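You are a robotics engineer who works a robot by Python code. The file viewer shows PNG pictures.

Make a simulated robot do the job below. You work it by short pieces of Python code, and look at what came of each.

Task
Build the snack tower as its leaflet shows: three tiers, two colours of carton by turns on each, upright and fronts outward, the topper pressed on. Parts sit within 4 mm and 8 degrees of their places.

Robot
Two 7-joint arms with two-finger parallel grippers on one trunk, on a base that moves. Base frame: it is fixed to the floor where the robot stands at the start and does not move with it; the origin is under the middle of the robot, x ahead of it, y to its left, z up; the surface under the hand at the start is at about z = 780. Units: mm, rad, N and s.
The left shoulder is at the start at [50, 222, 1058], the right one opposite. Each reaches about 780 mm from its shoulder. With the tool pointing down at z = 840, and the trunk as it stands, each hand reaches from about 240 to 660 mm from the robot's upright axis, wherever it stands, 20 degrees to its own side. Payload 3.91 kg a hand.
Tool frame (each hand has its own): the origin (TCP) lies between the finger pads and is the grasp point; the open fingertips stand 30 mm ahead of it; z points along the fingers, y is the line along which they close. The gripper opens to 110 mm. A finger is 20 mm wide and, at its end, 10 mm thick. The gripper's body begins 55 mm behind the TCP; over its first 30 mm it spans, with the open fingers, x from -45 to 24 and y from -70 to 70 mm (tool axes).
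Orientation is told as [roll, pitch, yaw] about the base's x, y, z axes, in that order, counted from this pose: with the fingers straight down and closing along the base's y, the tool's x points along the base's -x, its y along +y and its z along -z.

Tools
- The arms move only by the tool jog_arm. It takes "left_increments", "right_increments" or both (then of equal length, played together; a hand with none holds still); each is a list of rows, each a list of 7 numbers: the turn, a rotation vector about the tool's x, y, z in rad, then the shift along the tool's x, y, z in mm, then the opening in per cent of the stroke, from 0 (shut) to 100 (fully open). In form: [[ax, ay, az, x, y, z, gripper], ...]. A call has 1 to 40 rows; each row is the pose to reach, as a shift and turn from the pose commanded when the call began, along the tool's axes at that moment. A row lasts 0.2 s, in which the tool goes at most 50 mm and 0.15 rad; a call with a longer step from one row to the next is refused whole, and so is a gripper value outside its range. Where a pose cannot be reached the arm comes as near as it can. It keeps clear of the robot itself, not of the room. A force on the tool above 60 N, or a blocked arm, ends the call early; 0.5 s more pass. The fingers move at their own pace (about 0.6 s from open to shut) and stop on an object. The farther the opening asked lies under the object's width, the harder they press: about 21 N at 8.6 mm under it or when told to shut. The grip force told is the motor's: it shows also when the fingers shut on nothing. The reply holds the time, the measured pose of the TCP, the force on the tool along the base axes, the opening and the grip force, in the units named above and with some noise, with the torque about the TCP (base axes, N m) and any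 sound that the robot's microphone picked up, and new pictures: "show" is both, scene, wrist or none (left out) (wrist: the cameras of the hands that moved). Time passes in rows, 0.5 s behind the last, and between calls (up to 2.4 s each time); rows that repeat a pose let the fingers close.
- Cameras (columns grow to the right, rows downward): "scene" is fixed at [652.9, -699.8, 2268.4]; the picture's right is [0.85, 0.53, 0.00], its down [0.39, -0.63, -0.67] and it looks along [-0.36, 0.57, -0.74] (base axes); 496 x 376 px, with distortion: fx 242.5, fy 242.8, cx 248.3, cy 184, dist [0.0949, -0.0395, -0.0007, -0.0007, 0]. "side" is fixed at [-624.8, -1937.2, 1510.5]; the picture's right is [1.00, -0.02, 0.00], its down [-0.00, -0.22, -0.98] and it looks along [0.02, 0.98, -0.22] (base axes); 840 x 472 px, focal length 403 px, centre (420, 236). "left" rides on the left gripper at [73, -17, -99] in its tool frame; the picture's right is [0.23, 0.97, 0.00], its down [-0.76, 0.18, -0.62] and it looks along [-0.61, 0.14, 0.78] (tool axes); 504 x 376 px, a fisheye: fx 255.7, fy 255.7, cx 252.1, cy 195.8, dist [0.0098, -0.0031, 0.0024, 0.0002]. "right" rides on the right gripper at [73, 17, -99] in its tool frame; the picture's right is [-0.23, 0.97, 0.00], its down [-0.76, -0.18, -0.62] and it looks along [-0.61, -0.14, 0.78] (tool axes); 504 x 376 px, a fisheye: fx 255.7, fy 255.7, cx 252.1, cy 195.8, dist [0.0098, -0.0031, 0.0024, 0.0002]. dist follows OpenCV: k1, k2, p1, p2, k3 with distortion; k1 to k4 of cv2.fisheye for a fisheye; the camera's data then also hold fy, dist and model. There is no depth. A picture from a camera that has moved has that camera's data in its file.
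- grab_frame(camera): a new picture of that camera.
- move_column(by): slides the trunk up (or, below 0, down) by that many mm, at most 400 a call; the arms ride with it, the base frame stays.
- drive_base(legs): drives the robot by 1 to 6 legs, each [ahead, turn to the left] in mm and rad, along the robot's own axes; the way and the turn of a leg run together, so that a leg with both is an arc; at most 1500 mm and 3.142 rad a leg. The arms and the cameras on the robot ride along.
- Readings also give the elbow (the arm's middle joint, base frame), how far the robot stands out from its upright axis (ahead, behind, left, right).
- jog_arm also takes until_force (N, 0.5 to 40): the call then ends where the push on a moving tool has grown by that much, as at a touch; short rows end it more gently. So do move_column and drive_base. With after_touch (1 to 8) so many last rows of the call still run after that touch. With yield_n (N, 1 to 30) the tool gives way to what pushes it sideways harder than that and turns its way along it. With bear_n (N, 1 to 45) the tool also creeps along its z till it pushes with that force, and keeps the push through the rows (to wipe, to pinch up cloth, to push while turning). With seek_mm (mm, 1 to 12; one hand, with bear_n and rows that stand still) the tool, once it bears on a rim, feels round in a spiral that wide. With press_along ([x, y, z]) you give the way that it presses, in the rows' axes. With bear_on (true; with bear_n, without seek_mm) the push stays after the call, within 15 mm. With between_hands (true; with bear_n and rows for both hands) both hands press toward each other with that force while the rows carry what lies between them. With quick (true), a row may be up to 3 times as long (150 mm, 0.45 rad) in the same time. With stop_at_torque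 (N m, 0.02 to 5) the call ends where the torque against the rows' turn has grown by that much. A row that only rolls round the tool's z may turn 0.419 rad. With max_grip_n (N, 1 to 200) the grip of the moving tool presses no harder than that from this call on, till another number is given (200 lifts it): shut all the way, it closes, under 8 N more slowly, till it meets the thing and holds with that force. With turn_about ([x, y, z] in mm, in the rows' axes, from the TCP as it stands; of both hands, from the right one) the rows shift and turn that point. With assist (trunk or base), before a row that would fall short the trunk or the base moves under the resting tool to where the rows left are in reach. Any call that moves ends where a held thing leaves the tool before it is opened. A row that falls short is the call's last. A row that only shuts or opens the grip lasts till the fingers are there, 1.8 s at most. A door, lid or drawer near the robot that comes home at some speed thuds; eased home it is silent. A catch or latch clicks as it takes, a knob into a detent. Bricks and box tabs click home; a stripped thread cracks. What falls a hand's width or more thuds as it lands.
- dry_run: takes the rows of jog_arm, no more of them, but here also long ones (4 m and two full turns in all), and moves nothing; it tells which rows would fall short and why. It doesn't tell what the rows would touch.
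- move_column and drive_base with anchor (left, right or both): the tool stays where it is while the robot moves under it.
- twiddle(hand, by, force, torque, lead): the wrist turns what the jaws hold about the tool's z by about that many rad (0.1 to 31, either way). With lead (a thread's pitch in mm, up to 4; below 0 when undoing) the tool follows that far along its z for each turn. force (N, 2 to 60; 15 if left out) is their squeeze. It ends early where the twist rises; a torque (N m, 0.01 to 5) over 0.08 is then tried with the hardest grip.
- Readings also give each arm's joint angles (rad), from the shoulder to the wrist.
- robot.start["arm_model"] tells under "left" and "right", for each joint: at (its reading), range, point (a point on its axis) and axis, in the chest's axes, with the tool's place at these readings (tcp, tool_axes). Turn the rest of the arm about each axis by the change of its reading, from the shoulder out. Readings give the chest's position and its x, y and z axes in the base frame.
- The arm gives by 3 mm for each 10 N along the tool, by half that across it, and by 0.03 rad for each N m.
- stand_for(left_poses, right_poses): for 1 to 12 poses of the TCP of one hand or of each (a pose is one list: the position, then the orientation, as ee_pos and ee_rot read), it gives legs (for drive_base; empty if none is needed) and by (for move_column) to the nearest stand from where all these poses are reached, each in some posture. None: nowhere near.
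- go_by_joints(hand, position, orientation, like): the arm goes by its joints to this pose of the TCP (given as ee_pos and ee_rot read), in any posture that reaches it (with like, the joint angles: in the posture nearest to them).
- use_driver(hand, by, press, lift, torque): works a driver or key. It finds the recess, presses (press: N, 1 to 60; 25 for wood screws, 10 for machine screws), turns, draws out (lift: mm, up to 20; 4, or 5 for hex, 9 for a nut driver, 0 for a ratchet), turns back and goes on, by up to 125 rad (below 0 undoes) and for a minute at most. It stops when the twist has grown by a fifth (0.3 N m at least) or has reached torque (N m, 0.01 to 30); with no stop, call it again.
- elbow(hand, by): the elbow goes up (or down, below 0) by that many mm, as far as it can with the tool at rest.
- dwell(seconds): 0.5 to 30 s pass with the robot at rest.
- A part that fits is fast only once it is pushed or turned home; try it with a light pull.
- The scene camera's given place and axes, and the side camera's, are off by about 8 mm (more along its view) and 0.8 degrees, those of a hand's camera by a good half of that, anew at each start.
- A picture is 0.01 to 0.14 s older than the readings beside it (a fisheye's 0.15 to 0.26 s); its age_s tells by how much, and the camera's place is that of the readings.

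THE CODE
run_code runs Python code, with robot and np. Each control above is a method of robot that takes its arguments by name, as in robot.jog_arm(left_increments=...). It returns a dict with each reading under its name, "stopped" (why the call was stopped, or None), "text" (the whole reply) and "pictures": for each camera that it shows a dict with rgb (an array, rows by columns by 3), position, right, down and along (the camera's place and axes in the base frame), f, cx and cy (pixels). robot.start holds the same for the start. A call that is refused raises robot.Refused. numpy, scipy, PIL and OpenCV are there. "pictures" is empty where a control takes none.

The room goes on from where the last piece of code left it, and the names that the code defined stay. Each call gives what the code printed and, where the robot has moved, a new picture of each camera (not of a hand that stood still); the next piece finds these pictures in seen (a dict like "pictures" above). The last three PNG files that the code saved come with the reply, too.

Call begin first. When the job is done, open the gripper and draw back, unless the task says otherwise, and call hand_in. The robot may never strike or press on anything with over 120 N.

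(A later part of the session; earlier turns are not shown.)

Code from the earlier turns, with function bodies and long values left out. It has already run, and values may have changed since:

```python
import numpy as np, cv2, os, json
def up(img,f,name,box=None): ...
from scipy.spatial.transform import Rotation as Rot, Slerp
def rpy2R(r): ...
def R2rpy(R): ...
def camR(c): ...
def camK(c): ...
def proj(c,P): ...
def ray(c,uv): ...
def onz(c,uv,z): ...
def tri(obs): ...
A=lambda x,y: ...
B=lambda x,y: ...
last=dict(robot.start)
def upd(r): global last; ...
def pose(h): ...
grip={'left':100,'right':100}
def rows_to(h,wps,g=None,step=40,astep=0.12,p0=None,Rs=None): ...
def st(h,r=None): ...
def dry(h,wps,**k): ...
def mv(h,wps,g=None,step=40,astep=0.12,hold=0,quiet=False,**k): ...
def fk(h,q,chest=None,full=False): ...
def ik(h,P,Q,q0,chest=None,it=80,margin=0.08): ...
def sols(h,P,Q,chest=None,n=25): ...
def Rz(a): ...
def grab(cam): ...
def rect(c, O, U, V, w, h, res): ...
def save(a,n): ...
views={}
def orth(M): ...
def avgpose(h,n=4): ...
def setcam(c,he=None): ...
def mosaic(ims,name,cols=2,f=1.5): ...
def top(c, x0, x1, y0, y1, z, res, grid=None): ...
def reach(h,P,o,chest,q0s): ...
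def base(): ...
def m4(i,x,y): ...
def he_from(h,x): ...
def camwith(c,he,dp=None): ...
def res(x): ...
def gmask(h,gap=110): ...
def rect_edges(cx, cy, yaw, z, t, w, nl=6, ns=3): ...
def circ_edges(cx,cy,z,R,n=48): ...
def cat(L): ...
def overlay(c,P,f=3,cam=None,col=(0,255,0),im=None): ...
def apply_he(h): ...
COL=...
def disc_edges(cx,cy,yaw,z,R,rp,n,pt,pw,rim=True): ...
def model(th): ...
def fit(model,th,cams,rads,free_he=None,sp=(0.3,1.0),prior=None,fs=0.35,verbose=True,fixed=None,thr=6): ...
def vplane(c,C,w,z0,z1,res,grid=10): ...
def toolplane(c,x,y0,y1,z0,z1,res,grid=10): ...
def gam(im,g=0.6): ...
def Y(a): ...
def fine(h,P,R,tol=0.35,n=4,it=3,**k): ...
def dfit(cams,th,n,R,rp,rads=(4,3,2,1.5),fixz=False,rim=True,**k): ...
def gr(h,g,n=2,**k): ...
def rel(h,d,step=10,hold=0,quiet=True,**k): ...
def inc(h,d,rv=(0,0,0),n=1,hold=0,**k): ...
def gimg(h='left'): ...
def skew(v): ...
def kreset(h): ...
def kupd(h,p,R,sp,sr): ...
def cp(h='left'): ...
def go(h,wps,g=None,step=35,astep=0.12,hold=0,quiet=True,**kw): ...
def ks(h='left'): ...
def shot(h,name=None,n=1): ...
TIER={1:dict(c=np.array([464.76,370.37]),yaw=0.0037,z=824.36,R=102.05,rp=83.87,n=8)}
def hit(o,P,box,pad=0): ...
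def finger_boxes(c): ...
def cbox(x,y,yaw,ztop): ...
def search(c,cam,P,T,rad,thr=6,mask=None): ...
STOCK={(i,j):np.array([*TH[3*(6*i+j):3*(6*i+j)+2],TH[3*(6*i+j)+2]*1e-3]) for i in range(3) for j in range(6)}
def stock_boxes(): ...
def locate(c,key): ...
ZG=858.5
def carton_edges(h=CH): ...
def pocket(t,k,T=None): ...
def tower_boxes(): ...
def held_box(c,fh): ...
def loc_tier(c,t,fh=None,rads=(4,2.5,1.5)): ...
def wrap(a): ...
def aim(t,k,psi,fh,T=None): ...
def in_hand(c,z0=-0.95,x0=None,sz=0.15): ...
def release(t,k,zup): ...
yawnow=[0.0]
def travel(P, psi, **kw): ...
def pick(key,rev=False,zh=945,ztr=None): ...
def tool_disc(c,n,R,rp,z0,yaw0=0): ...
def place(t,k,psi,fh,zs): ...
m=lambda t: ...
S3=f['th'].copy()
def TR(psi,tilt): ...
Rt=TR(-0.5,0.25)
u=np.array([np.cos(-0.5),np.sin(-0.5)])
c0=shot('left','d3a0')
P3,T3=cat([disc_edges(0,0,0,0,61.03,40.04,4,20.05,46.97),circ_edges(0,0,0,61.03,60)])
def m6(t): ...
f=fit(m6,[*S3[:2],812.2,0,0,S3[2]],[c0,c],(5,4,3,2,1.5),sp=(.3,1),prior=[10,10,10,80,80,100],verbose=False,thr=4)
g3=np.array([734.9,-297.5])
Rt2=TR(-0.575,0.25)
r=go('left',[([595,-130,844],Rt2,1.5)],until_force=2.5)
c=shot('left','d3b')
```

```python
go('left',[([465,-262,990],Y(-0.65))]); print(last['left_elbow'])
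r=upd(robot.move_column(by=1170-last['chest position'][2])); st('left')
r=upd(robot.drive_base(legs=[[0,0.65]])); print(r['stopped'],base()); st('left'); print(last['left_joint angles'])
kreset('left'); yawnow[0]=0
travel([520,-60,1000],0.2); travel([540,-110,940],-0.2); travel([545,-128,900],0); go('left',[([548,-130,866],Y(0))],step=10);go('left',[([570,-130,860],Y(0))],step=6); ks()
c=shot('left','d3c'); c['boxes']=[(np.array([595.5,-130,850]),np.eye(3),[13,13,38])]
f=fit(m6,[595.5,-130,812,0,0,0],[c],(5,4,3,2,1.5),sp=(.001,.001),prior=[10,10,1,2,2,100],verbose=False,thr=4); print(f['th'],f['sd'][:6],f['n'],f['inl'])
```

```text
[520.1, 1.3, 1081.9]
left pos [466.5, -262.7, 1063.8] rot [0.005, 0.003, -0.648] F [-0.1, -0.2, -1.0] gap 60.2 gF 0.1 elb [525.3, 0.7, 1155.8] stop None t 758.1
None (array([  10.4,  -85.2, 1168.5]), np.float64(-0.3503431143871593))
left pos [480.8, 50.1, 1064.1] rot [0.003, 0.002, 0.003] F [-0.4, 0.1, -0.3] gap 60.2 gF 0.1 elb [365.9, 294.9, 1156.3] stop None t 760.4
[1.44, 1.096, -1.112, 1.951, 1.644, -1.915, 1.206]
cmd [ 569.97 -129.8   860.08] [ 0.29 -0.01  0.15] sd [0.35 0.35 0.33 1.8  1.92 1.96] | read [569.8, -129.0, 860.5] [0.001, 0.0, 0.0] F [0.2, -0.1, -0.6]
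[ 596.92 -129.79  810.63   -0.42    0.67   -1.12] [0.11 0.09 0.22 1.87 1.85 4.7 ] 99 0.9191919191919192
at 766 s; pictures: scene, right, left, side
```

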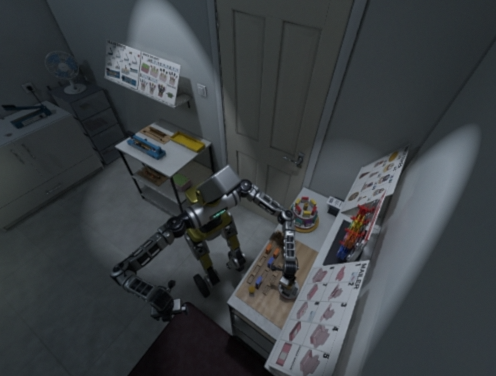

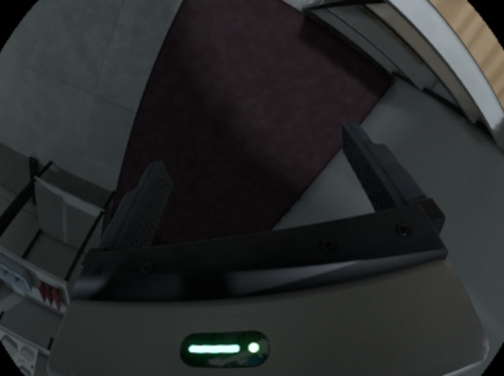

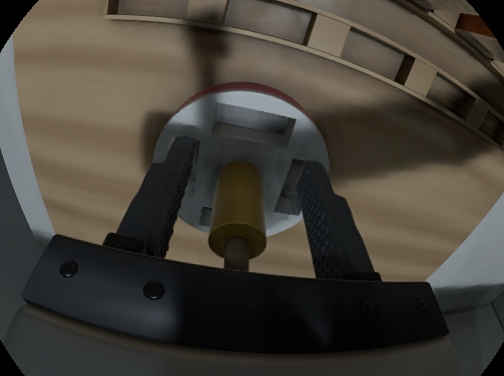

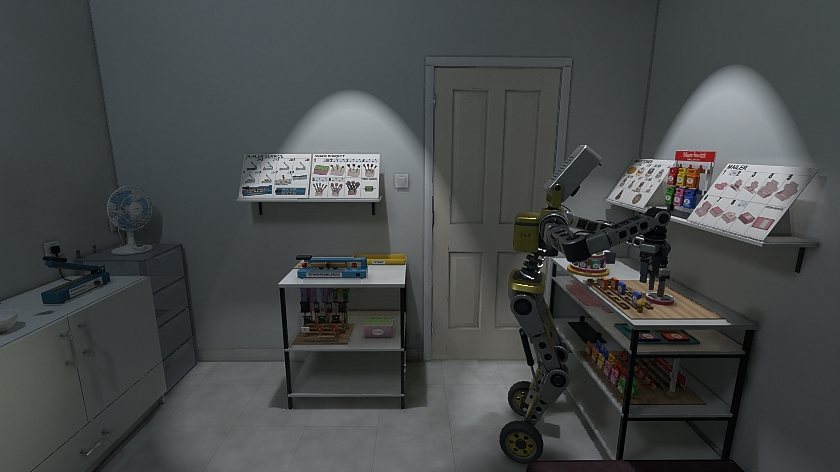

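```python
g3=np.array([596.4,-129.9])
go('left',[([*g3,850],Y(0))],step=5); ks()
gr('left',30); gr('left',0,3); st('left'); assert 28<last['left_finger_gap']<31
go('left',[([*g3,880],Y(0),6),([540,-80,940],Y(0),20),([520,50,1068],Y(0),25)]); ks()
c=shot('left','d3d'); fd=tool_disc(c,4,61.03,40.04,-38.5,0); print(fd['th'],fd['sd'][:6],fd['n'],fd['inl'])
travel([500,220,1068],0); c=shot('left','d3e'); fd2=tool_disc(c,4,61.03,40.04,-38.5,0); print(fd2['th'],fd2['sd'][:6],fd2['n'],fd2['inl'])
save(overlay(fd2['cc'],fd2['P'][fd2['cc']['used']]),'a.png')
```

```text
cmd [ 596.44 -129.7   849.92] [0.43 0.06 0.34] sd [0.32 0.33 0.31 1.78 1.88 1.95] | read [596.6, -128.9, 849.6] [0.001, -0.002, 0.0] F [0.3, 0.0, -1.1]
left pos [596.5, -129.0, 849.7] rot [0.001, -0.002, 0.0] F [0.2, 0.3, 0.5] gap 29.3 gF 20.5 elb [418.9, 95.7, 1081.3] stop None t 769.8
cmd [ 519.75   50.19 1067.79] [-0.64 -0.78  0.29] sd [0.39 0.34 0.34 1.51 1.65 1.7 ] | read [519.2, 50.8, 1067.2] [0.001, -0.002, 0.0] F [-0.5, -0.8, -0.7]
[  0.36   0.35 -38.99  -4.07  -0.48   2.54] [0.06 0.09 0.14 4.23 6.45 4.27] 141 0.8226950354609929
[  0.35   0.41 -38.86  -7.57  -2.27   0.61] [0.07 0.09 0.14 4.17 6.57 4.17] 141 0.851063829787234
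at 776 s; pictures: scene, left, side, a.png
```

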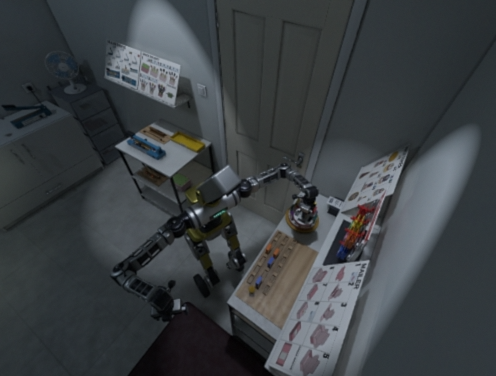

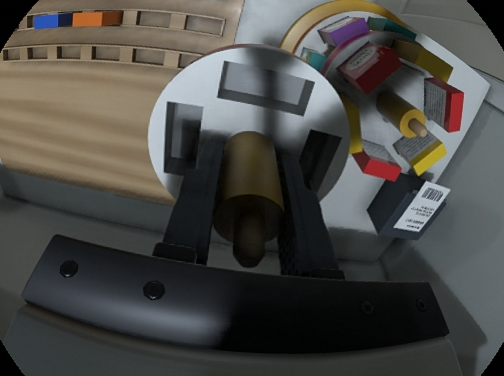

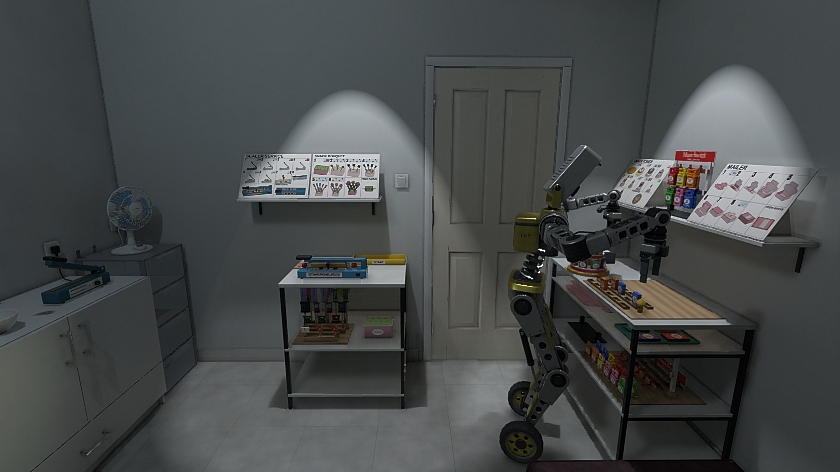

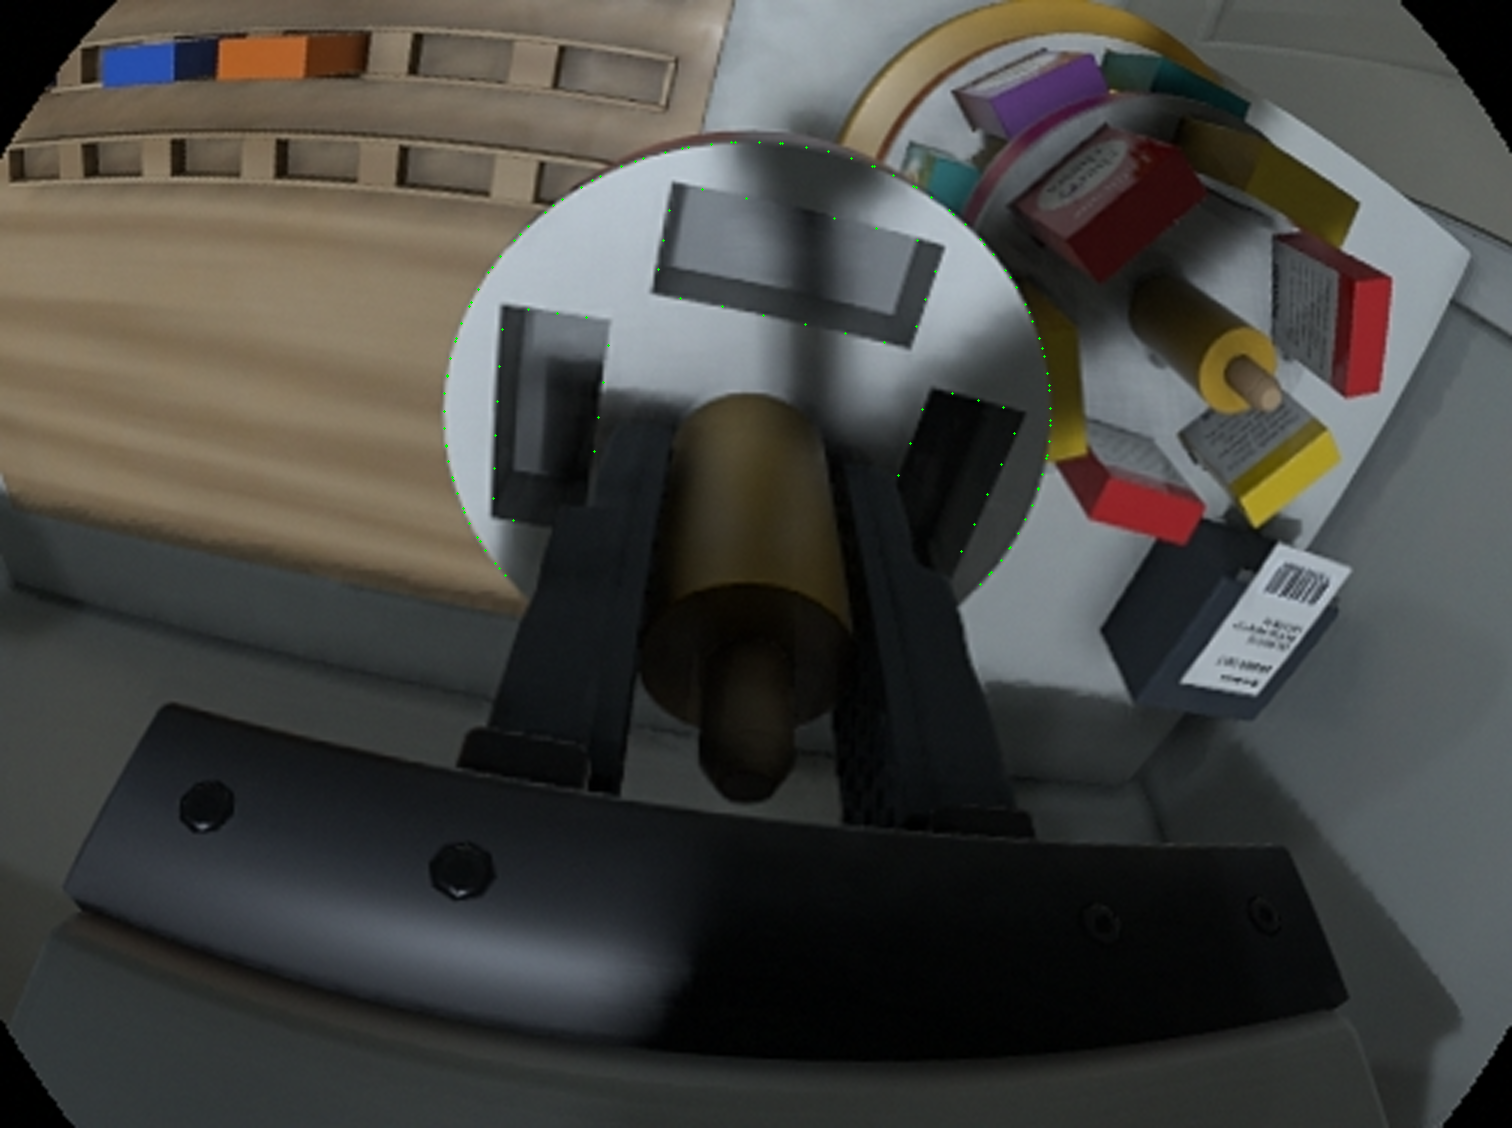

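```python
cc=fd2['cc']
mm=lambda t:cat([disc_edges(t[0],t[1],t[2]*1e-3,-37.85,t[3],t[4],4,20.05,46.97),circ_edges(t[0],t[1],-37.85,t[3],100)])
f=fit(mm,[0,0.3,0,60.6,40],[cc,fd['cc']],(3,2,1.5),sp=(.001,.001),verbose=False); print(f['th'],f['inl'],f['med'])
R3,RP3=f['th'][3:5]; TIER[2]['c']=np.array([465.2,370.3]); TIER[2]['yaw']=-0.005
ps=0.0-f['th'][2]*1e-3; xy=TIER[2]['c']-f['th'][:2]+[0,0.1]
travel([*xy,1066],ps,step=20); ks()
go('left',[([*xy,1058],Y(ps))],step=4); ks()
go('left',[([*xy,1050],Y(ps))],step=4); ks()
r=go('left',[([*xy,1014],Y(ps),2.2)],until_force=3.5); print(r['stopped']); ks()
upd(robot.dwell(seconds=0.5)); print(last['left_mean force'],last['left_moment'])
```

```text
[-0.2   0.16  1.47 60.5  40.  ] 0.9716312056737588 0.15967683575725966
cmd [ 464.57  370.09 1066.27] [ 0.52 -0.17  0.15] sd [0.46 0.28 0.44 1.04 1.42 1.13] | read [463.4, 370.2, 1066.8] [0.001, -0.002, 0.002] F [-0.8, 1.5, -0.6]
cmd [ 465.34  370.25 1057.8 ] [-0.36 -0.05 -1.35] sd [0.39 0.26 0.38 0.97 1.43 1.05] | read [465.2, 370.1, 1057.2] [0.001, -0.002, 0.002] F [-0.2, -1.2, -0.7]
cmd [ 465.22  370.1  1049.9 ] [-0.14 -0.   -1.09] sd [0.35 0.25 0.34 0.94 1.45 1.01] | read [464.7, 368.9, 1049.4] [0.001, -0.002, 0.002] F [0.3, -0.2, -0.1]
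stopped in row 15 (left hand): the force on the tool changed by as much as was asked; the commanded pose now lies on the row's line, as far along as the tool got
cmd [ 465.43  370.17 1022.3 ] [-0.12 -0.   -1.15] sd [0.4  0.35 0.7  0.93 1.45 0.98] | read [465.6, 370.0, 1022.3] [0.001, -0.002, 0.002] F [0.7, 0.0, 0.7]
[0.12, 0.06, 0.45] [0.0, 0.0, 0.02]
at 785 s; pictures: scene, left, side
```

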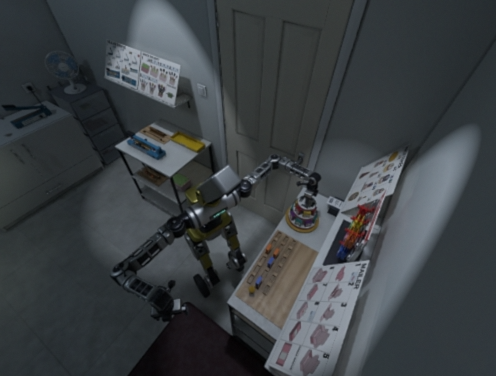

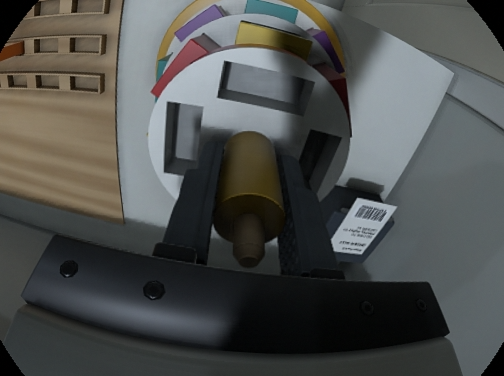

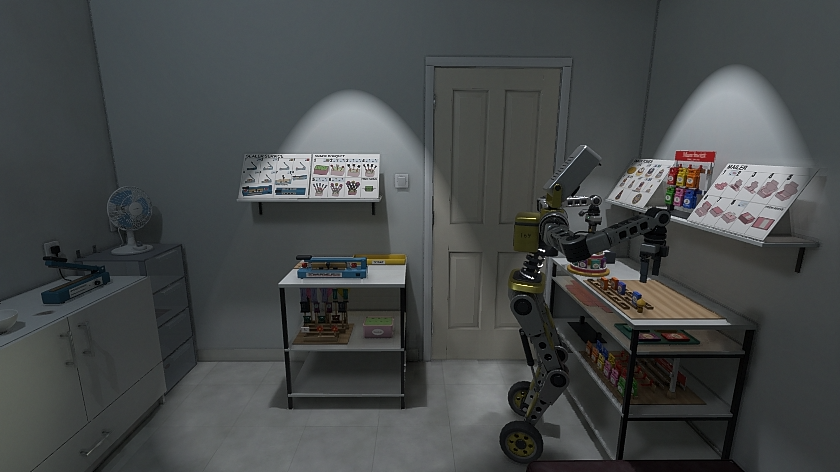

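```python
r=go('left',[([*xy,1013],Y(ps),1.5)],until_force=7); ks()
gr('left',45,3); go('left',[([*xy,1102],Y(ps))],step=20); gr('left',100,3)
r=upd(robot.move_column(by=1222-last['chest position'][2],anchor='left')); st('left'); print(last['chest position'],last['left_joint angles'])
kreset('left'); cs=[]
for i,(P,a) in enumerate([([475,360,1110],0.4),([465,371,1103],0),([465,365,1103],-1.57),([460,371,1103],-2.9),([465,375,1103],1.4)]):
    travel(P,a); ks(); c=shot('left',f't3_{i}'); c['boxes']=[(np.array([465.2,370.3,1023.]),np.eye(3),[13,13,38])]; cs.append(c)
mm=lambda t:cat([disc_edges(t[0],t[1],t[2]*1e-3,t[3],t[4],t[5],4,20.05,46.97),circ_edges(t[0],t[1],t[3],t[4],60)])
f=fit(mm,[465.2,370.3,0,984.5,60.5,40],cs[1:],(4,3,2,1.5),sp=(.5,2.5),verbose=False); print(f['th'],f['sd'][:6],f['n'],f['med'],f['inl']); print(f['dp'])
mosaic([c['rgb'] for c in cs[1:]],'a.png')
```

```text
cmd [ 465.45  370.06 1022.3 ] [-0.1  -0.   -1.15] sd [0.42 0.4  0.71 0.93 1.45 0.96] | read [465.5, 369.8, 1022.3] [0.001, -0.002, 0.002] F [1.6, 1.2, 0.4]
left pos [465.1, 369.9, 1100.4] rot [0.002, -0.001, -0.007] F [-0.4, 0.7, -0.1] gap 110.1 gF 0.0 elb [185.3, 401.3, 1234.9] stop None t 790.7
[10.4, -85.1, 1220.1] [1.422, 1.822, -1.232, 1.639, 1.62, -1.763, 0.171]
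cmd [ 475.88  359.42 1110.41] [  3.09  -0.56 404.92] sd [0.55 0.55 0.55 3.12 3.12 3.12] | read [476.6, 358.9, 1110.8] [0.005, -0.001, 0.408] F [-0.5, -0.3, -0.8]
cmd [ 465.46  371.1  1102.91] [-2.28 -1.93 -0.08] sd [0.44 0.44 0.44 2.46 2.46 2.46] | read [466.3, 371.3, 1102.8] [-0.006, -0.005, 0.0] F [0.3, -0.3, 0.3]
cmd [ 464.92  365.35 1103.11] [   -1.95    -0.82 -1572.53] sd [0.38 0.38 0.38 2.1  2.1  2.1 ] | read [464.7, 366.3, 1103.4] [-0.007, -0.003, -1.579] F [0.5, 0.5, 0.4]
cmd [ 459.87  371.12 1102.98] [    0.43    -0.65 -2899.36] sd [0.34 0.34 0.34 1.87 1.87 1.87] | read [459.4, 371.6, 1102.9] [0.002, -0.003, -2.897] F [-0.5, 0.2, 0.6]
cmd [ 464.79  374.92 1103.07] [   0.27    0.26 1400.3 ] sd [0.28 0.28 0.28 1.47 1.47 1.47] | read [463.5, 374.4, 1103.5] [0.002, 0.002, 1.402] F [0.0, -0.6, 0.9]
[465.79 369.72   2.72 984.73  60.3   39.83] [0.29 0.29 2.13 0.55 0.14 0.11] 588 0.10174704143147888 0.9727891156462585
[[ 0.58 -0.    0.23  0.28 -2.22  0.25]
 [-0.59 -0.03 -0.09  0.05  1.67 -0.01]
 [-0.22  0.23 -0.14  0.65  0.43  0.27]
 [ 0.23 -0.2   0.   -0.16 -0.75 -0.38]]
at 810 s; pictures: scene, right, left, side, a.png
```

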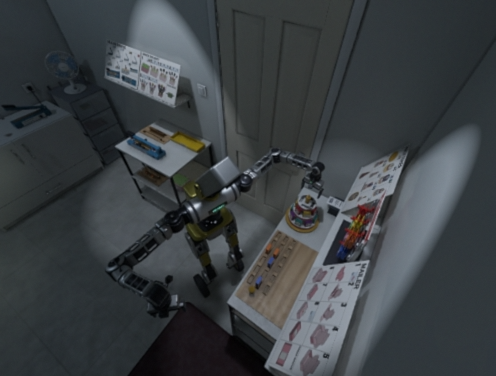

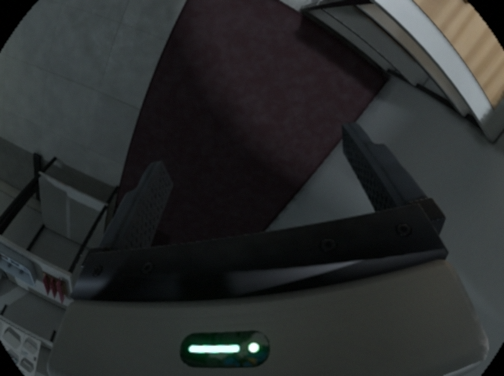

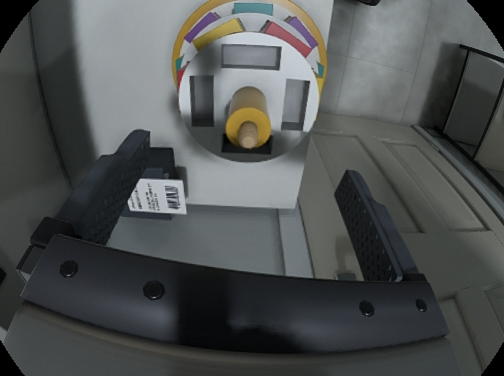

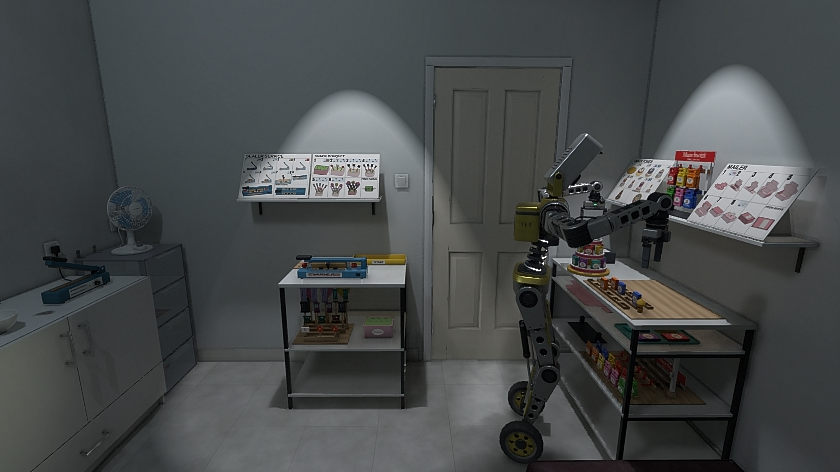

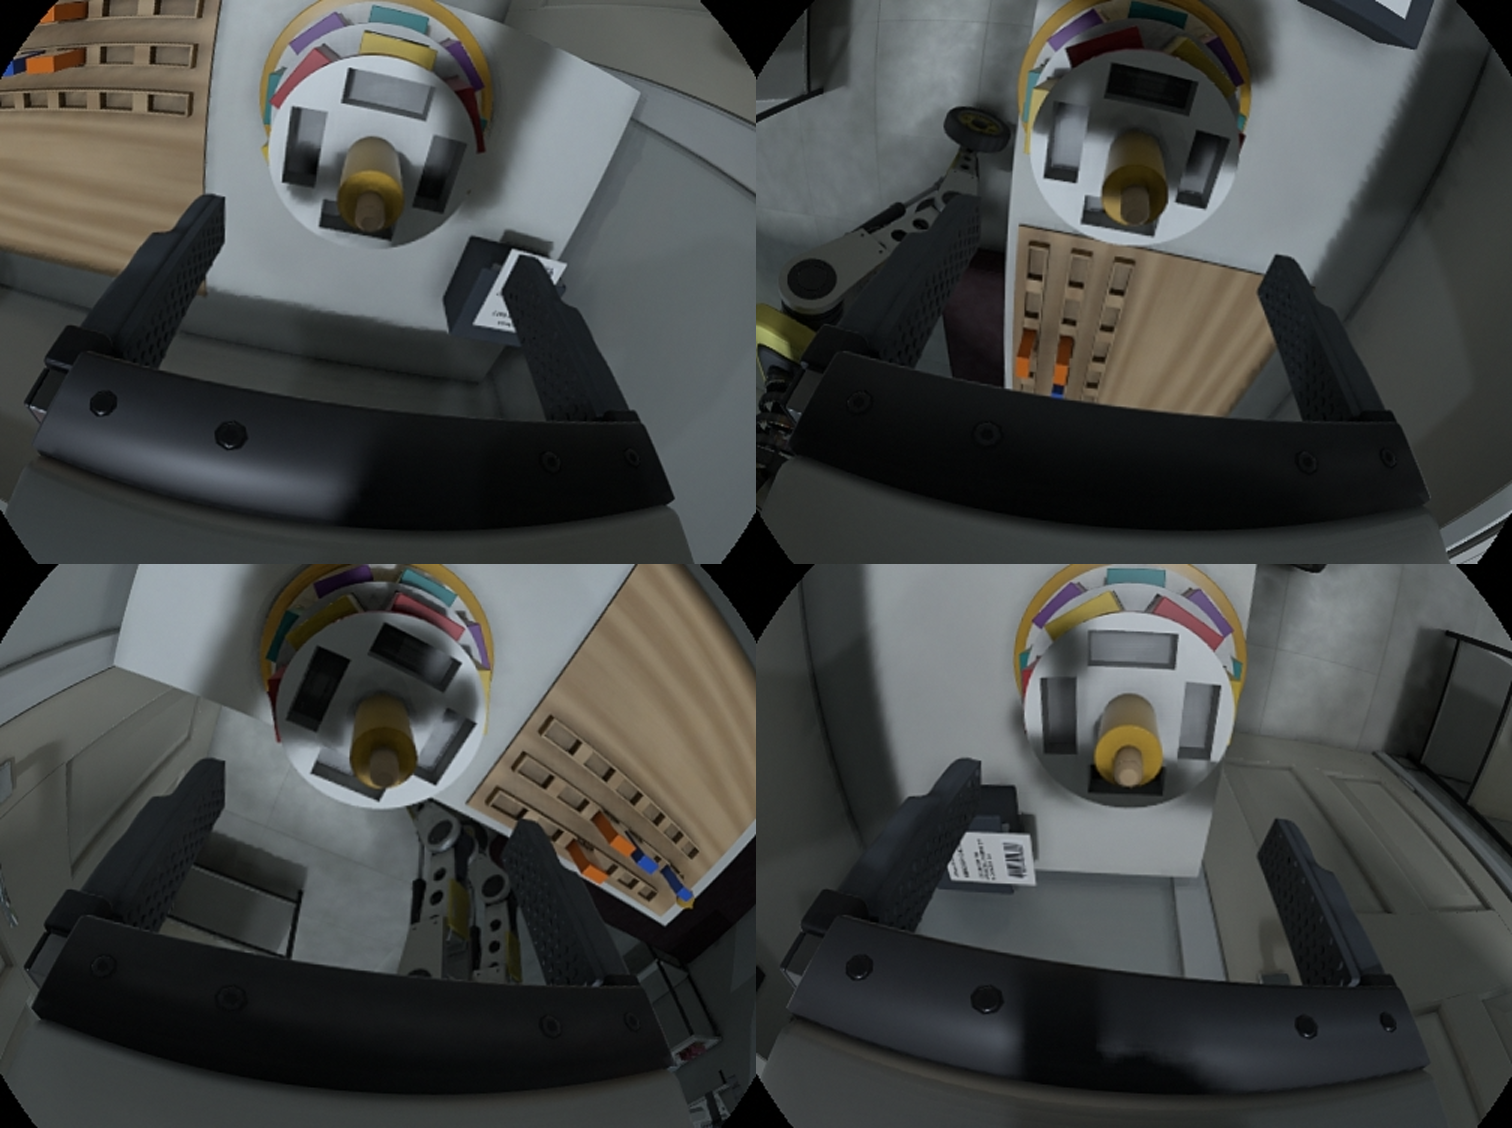

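```python
TIER[3]=dict(c=np.array([465.7,369.8]),yaw=0.002,z=984.6,R=60.35,rp=39.87,n=4)
def pick(key,rev=False,zh=945,g=49):
    v=STOCK[key]; psi=v[2]-(np.pi if rev else 0); grip['left']=g
    z=cp()[0][2]
    travel([v[0],v[1],z],psi)
    go('left',[([v[0],v[1],1000],Y(psi))]); e1=last['left_elbow']
    assert e1[2]>1120 or e1[1]<230,e1
    go('left',[([v[0],v[1],912],Y(psi)),([v[0],v[1],900],Y(psi),4)])
    c=shot('left','pre'); f=locate(c,key); x=f['th']; d=x[:2]-v[:2]
    print('pick',key,COL[key[0]][key[1]],'d',d,'dyaw',round(x[2]-v[2]*1e3,1),'z',round(x[3],1),'n',f['n'],'inl',round(f['inl'],2),'gap',c['gap'],'elbow',e1,last['left_elbow'])
    assert np.linalg.norm(d)<2.5 and f['inl']>0.7 and f['n']>25
    xy=v[:2]+0.7*d
    go('left',[([*xy,893],Y(psi))])
    r=go('left',[([*xy,ZG],Y(psi))],step=5,until_force=4); assert not r['stopped'],r['stopped']
    gr('left',37,4); assert 42.5<last['left_finger_gap']<46.5 and last['left_grasp_force']>5,(last['left_finger_gap'],last['left_grasp_force'])
    r=go('left',[([*xy,ZG+25],Y(psi),6),([*xy,zh],Y(psi),25)]); assert not r['stopped'],r['stopped']
    del STOCK[key]
    c=shot('left','held'); fh=in_hand(c); print('  in hand',fh['th'],'bot',fh['bot'],'inl',round(fh['inl'],2),'n',fh['n'])
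    assert fh['inl']>0.6 and abs(fh['th'][4])<35
    return fh
travel([465,350,1145],0.8)
fh=pick((0,2)); c1=place(3,1,-np.pi/2,fh,1145); o1=views['over']; print(last['left_elbow'],last['chest position'])
fh=pick((1,2)); c2=place(3,3,np.pi/2,fh,1145); print(last['left_elbow'],last['chest position'])
mosaic([o1['rgb'],c1['rgb'],views['over']['rgb'],c2['rgb']],'a.png')
```

```text
pick (0, 2) orange d [-0.56 -0.02] dyaw -2.4 z 858.3 n 46 inl 0.87 gap 54.0 elbow [364.8, 297.5, 1191.5] [363.3, 284.5, 1153.0]
  in hand [ 0.12  0.22 -0.96 -0.78  3.11 -1.21] bot [ -0.1    0.16 -70.96] inl 0.96 n 78
  over 3 1 disc [465.74 370.06   1.76 984.45] n 89 inl 0.97 corr [0.05 0.26] -0.2 bot now [0.35 0.17] j [1.463, 1.841, -1.379, 1.525, 1.597, -1.662, -1.529]
  depth 20.1 F [-0.22, -0.66, -0.18] False
placed 3 1 offset [ 0.65 -0.22] yaw -2.3 top-disc 48.3 n 46 inl 1.0
[195.8, 398.6, 1231.2] [10.2, -85.3, 1215.6]
pick (1, 2) orange d [-0.56  0.15] dyaw -7.9 z 857.9 n 40 inl 0.82 gap 53.4 elbow [372.3, 287.3, 1189.3] [370.7, 278.2, 1151.4]
  in hand [ 0.68  0.1  -0.94 -2.08  0.56  0.59] bot [  0.64  -0.05 -70.93] inl 0.97 n 71
  over 3 3 disc [464.78 369.27   9.33 984.99] n 88 inl 0.88 corr [-0.62 -0.53] 7.3 bot now [ 0.66 -0.01] j [1.473, 1.803, -1.367, 1.766, 1.611, -1.677, 1.888]
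  depth 20.2 F [0.17, 0.11, -0.19] False
placed 3 3 offset [-1.03 -1.06] yaw 7.6 top-disc 49.5 n 46 inl 0.96
[204.5, 396.3, 1229.7] [10.6, -86.0, 1216.4]
at 867 s; pictures: scene, left, side, a.png
```

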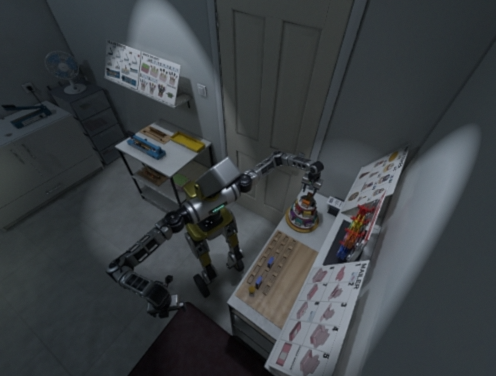

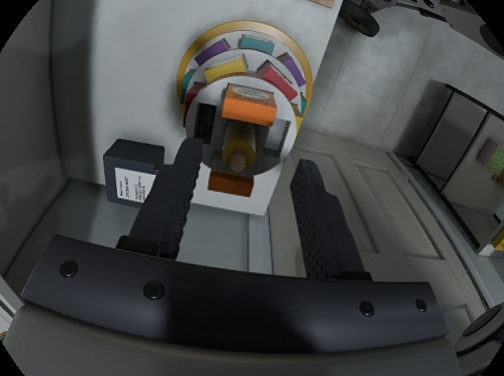

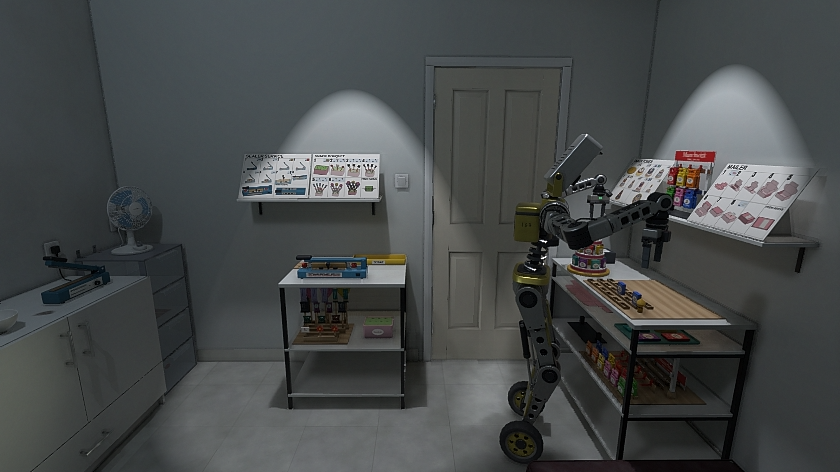

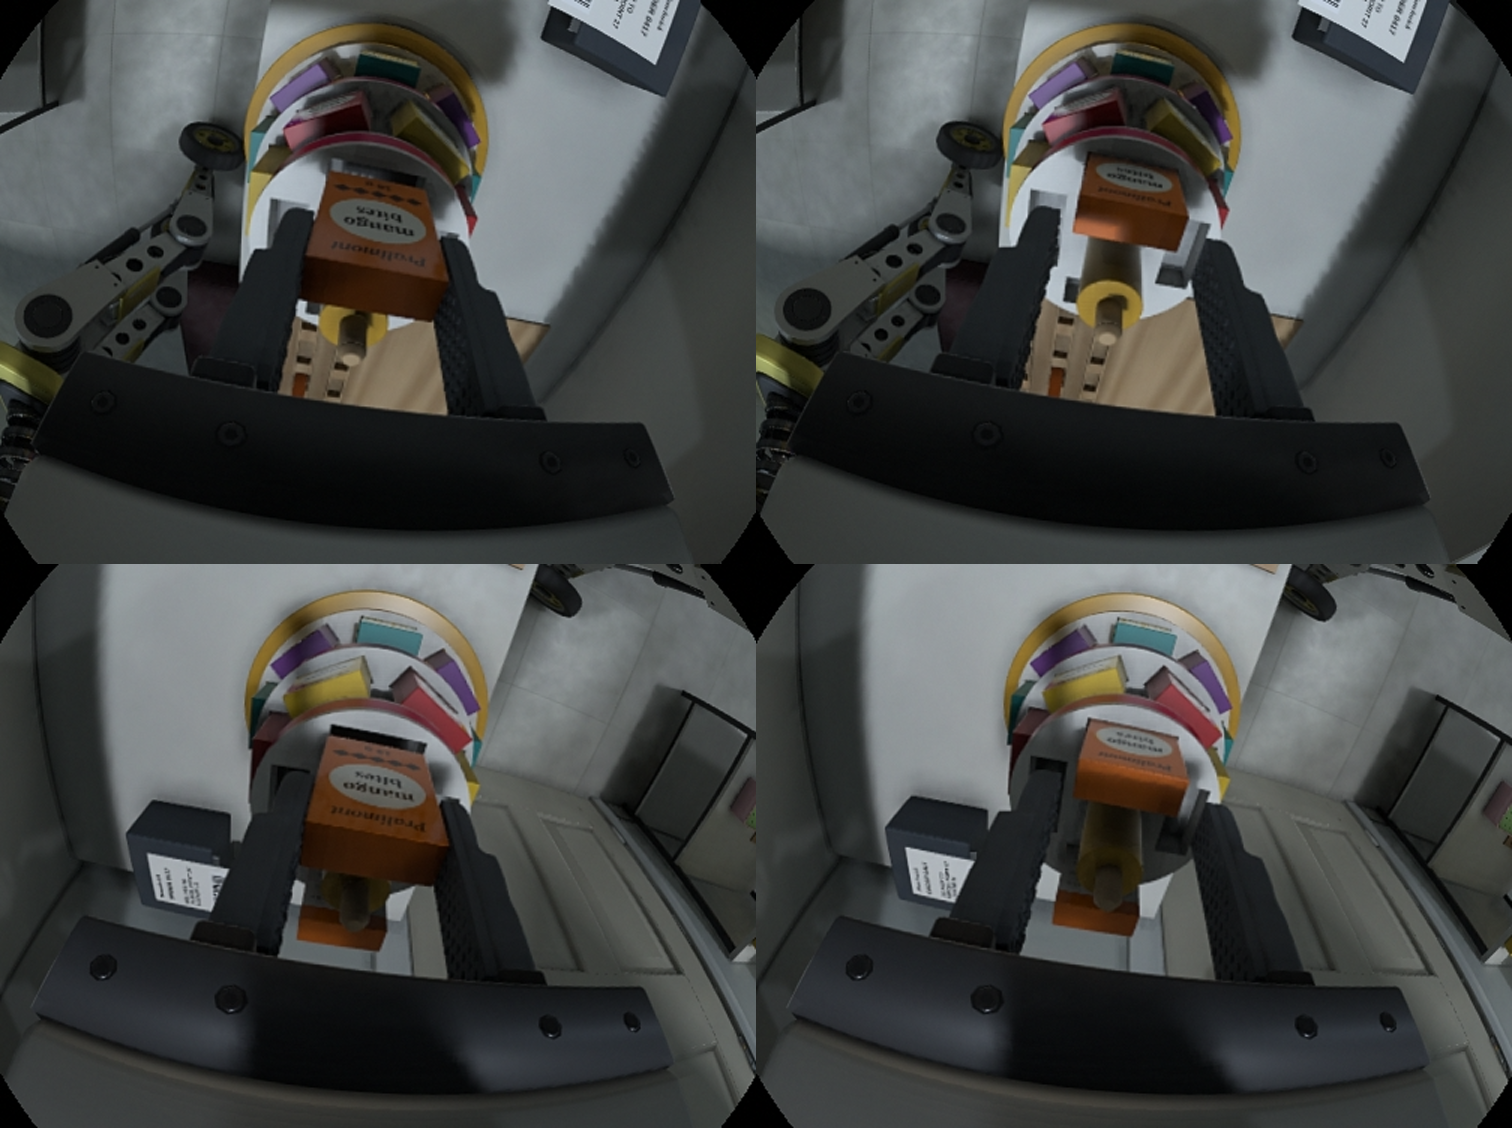

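```python
fh=pick((1,3),rev=True); c1=place(3,0,0,fh,1145); o1=views['over']; print(last['left_elbow'],last['chest position'])
fh=pick((1,5),g=45.5); pre=views['pre']; hl=views['held']
mosaic([o1['rgb'],c1['rgb'],pre['rgb'],hl['rgb']],'a.png')
```

```text
pick (1, 3) blue d [-0.68 -0.48] dyaw -6.7 z 857.3 n 46 inl 0.98 gap 53.7 elbow [406.8, 220.2, 1197.9] [401.9, 213.2, 1153.6]
  in hand [ 0.47  0.36 -0.91 -0.19  3.9   0.35] bot [  0.2    0.35 -70.91] inl 0.93 n 70
  over 3 0 disc [466.17 370.24   5.36 984.91] n 61 inl 0.9 corr [0.47 0.58] 3.4 bot now [0.11 0.42] j [1.447, 1.705, -1.375, 1.501, 1.583, -1.646, 0.152]
  depth 20.2 F [0.16, 0.14, -0.14] False
placed 3 0 offset [-0.08  0.83] yaw 5.4 top-disc 49.0 n 46 inl 1.0
[234.9, 385.8, 1235.3] [11.3, -85.9, 1228.1]
pick (1, 5) blue d [-0.37 -0.32] dyaw -3.1 z 857.9 n 44 inl 0.98 gap 50.4 elbow [430.7, 82.6, 1212.1] [422.8, 75.9, 1159.9]
  in hand [ 0.73  0.27 -0.95 -0.61  8.78 -0.31] bot [  0.11   0.23 -70.95] inl 0.99 n 72
at 918 s; pictures: scene, left, side, a.png
```

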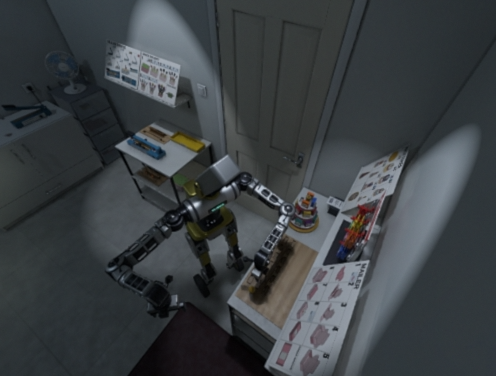

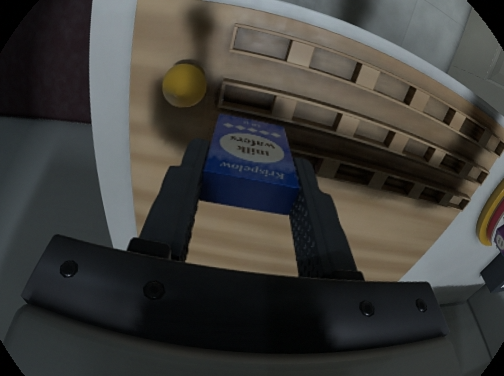

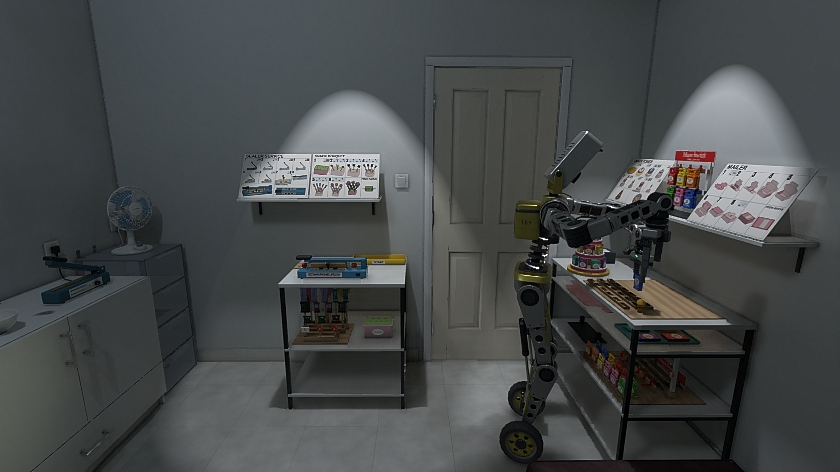

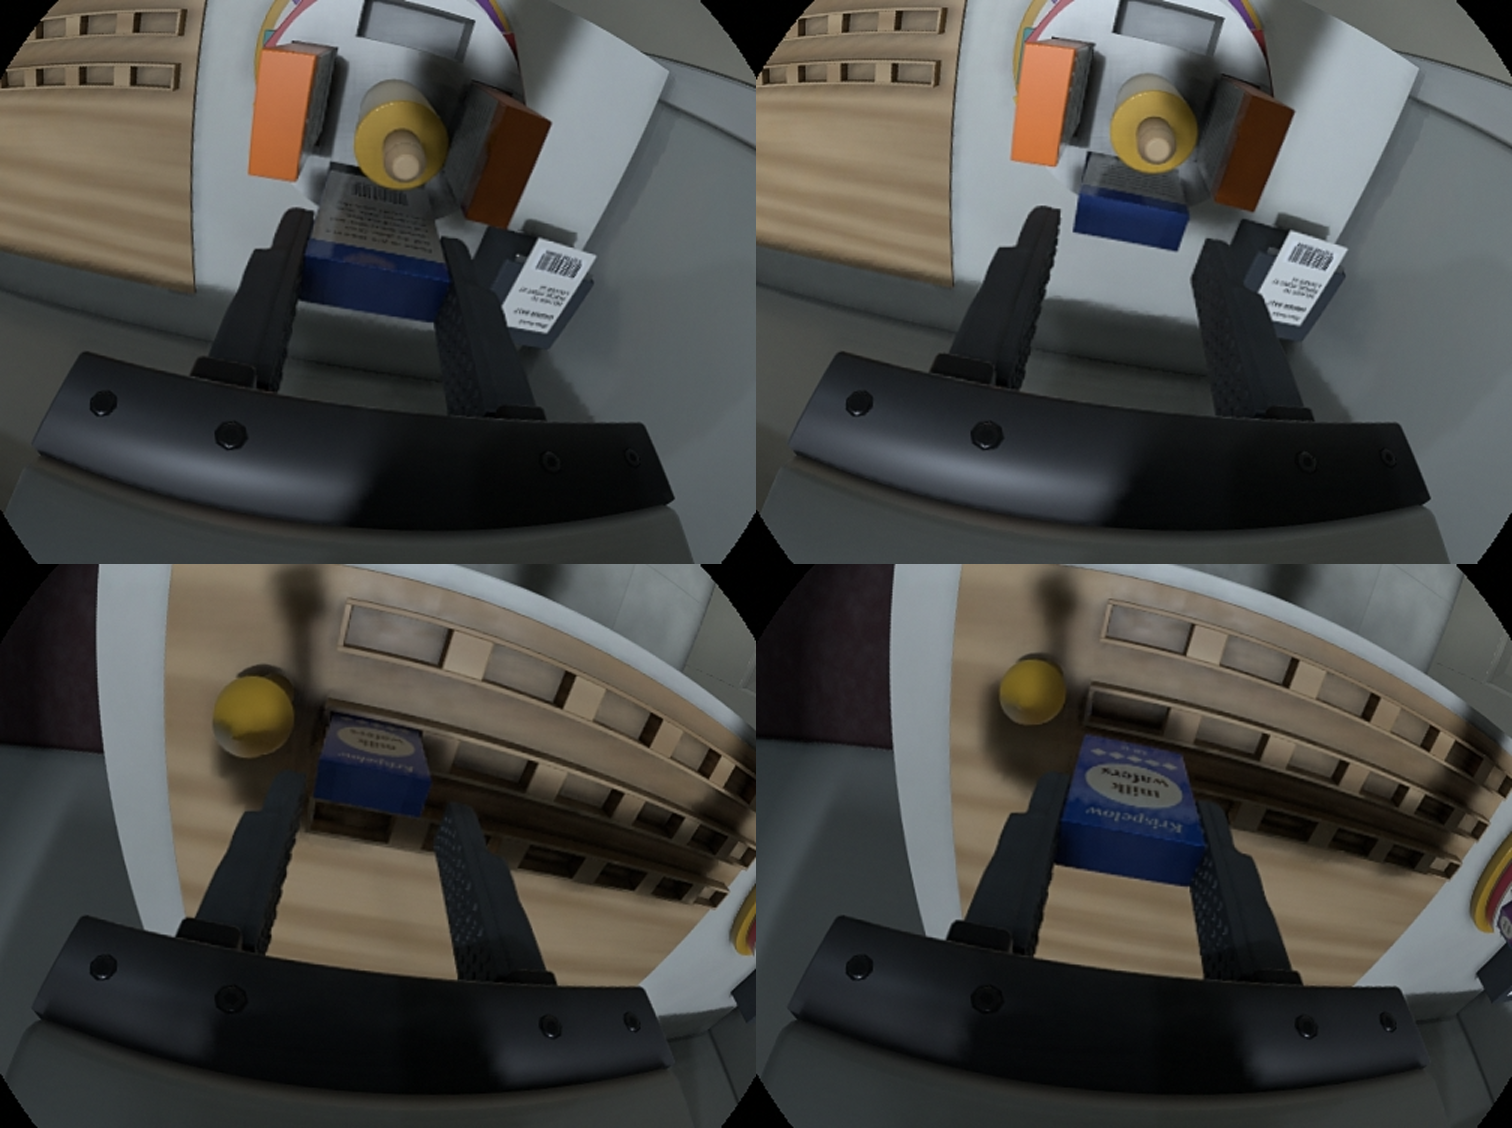

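```python
c2=place(3,2,0,fh,1145); o2=views['over']
grip['left']=80; cs=[]
for i,(P,a) in enumerate([([465,370,1110],0),([465,370,1113],-1.57),([465,370,1110],-2.9),([465,370,1113],1.57),([400,370,1110],0)]):
    travel(P,a); cs.append(shot('left',f'pin{i}'))
mosaic([o2['rgb'],c2['rgb'],cs[0]['rgb'],cs[2]['rgb']],'a.png')
def ptop(cams,x0):
    for c in cams: c['boxes']=[(np.array([x0[0],x0[1],x0[2]+11]),np.eye(3),[4.5,4.5,10])]
    return fit(lambda t:circ_edges(t[0],t[1],t[2],t[3],60),x0,cams,(4,3,2,1.5),sp=(.3,1),verbose=False)
f=ptop(cs[:4],[465.7,369.9,1040.4,14.7]); print(f['th'],f['sd'][:4],f['n'],f['inl']); print(f['dp'])
PT=f['th'].copy()
save(np.hstack([vplane(cs[4],PT,50,1020,1080,12,5),vplane(cs[0],PT,50,1020,1080,12,5)]),'b.png')
```

```text
over 3 2 disc [464.96 369.87   4.1  984.61] n 70 inl 0.87 corr [-0.74 -0.01] 2.1 bot now [0.3  0.44] j [1.326, 1.981, -1.337, 1.803, 1.669, -1.559, 0.187]
  depth 20.3 F [-0.58, -0.29, -0.59] False
placed 3 2 offset [-1.49 -0.29] yaw -7.9 top-disc 49.8 n 46 inl 0.93
[ 465.26  369.88 1040.68   14.95] [0.17 0.17 0.41 0.05] 175 0.92
[[-0.2   0.42 -0.05  0.32  0.16  0.  ]
 [ 0.01 -0.14  0.02 -0.09  0.01 -0.  ]
 [-0.17 -0.12  0.08 -0.09  0.13 -0.  ]
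 [ 0.36 -0.15 -0.06 -0.1  -0.29  0.  ]]
at 955 s; pictures: scene, left, side, a.png, b.png
```

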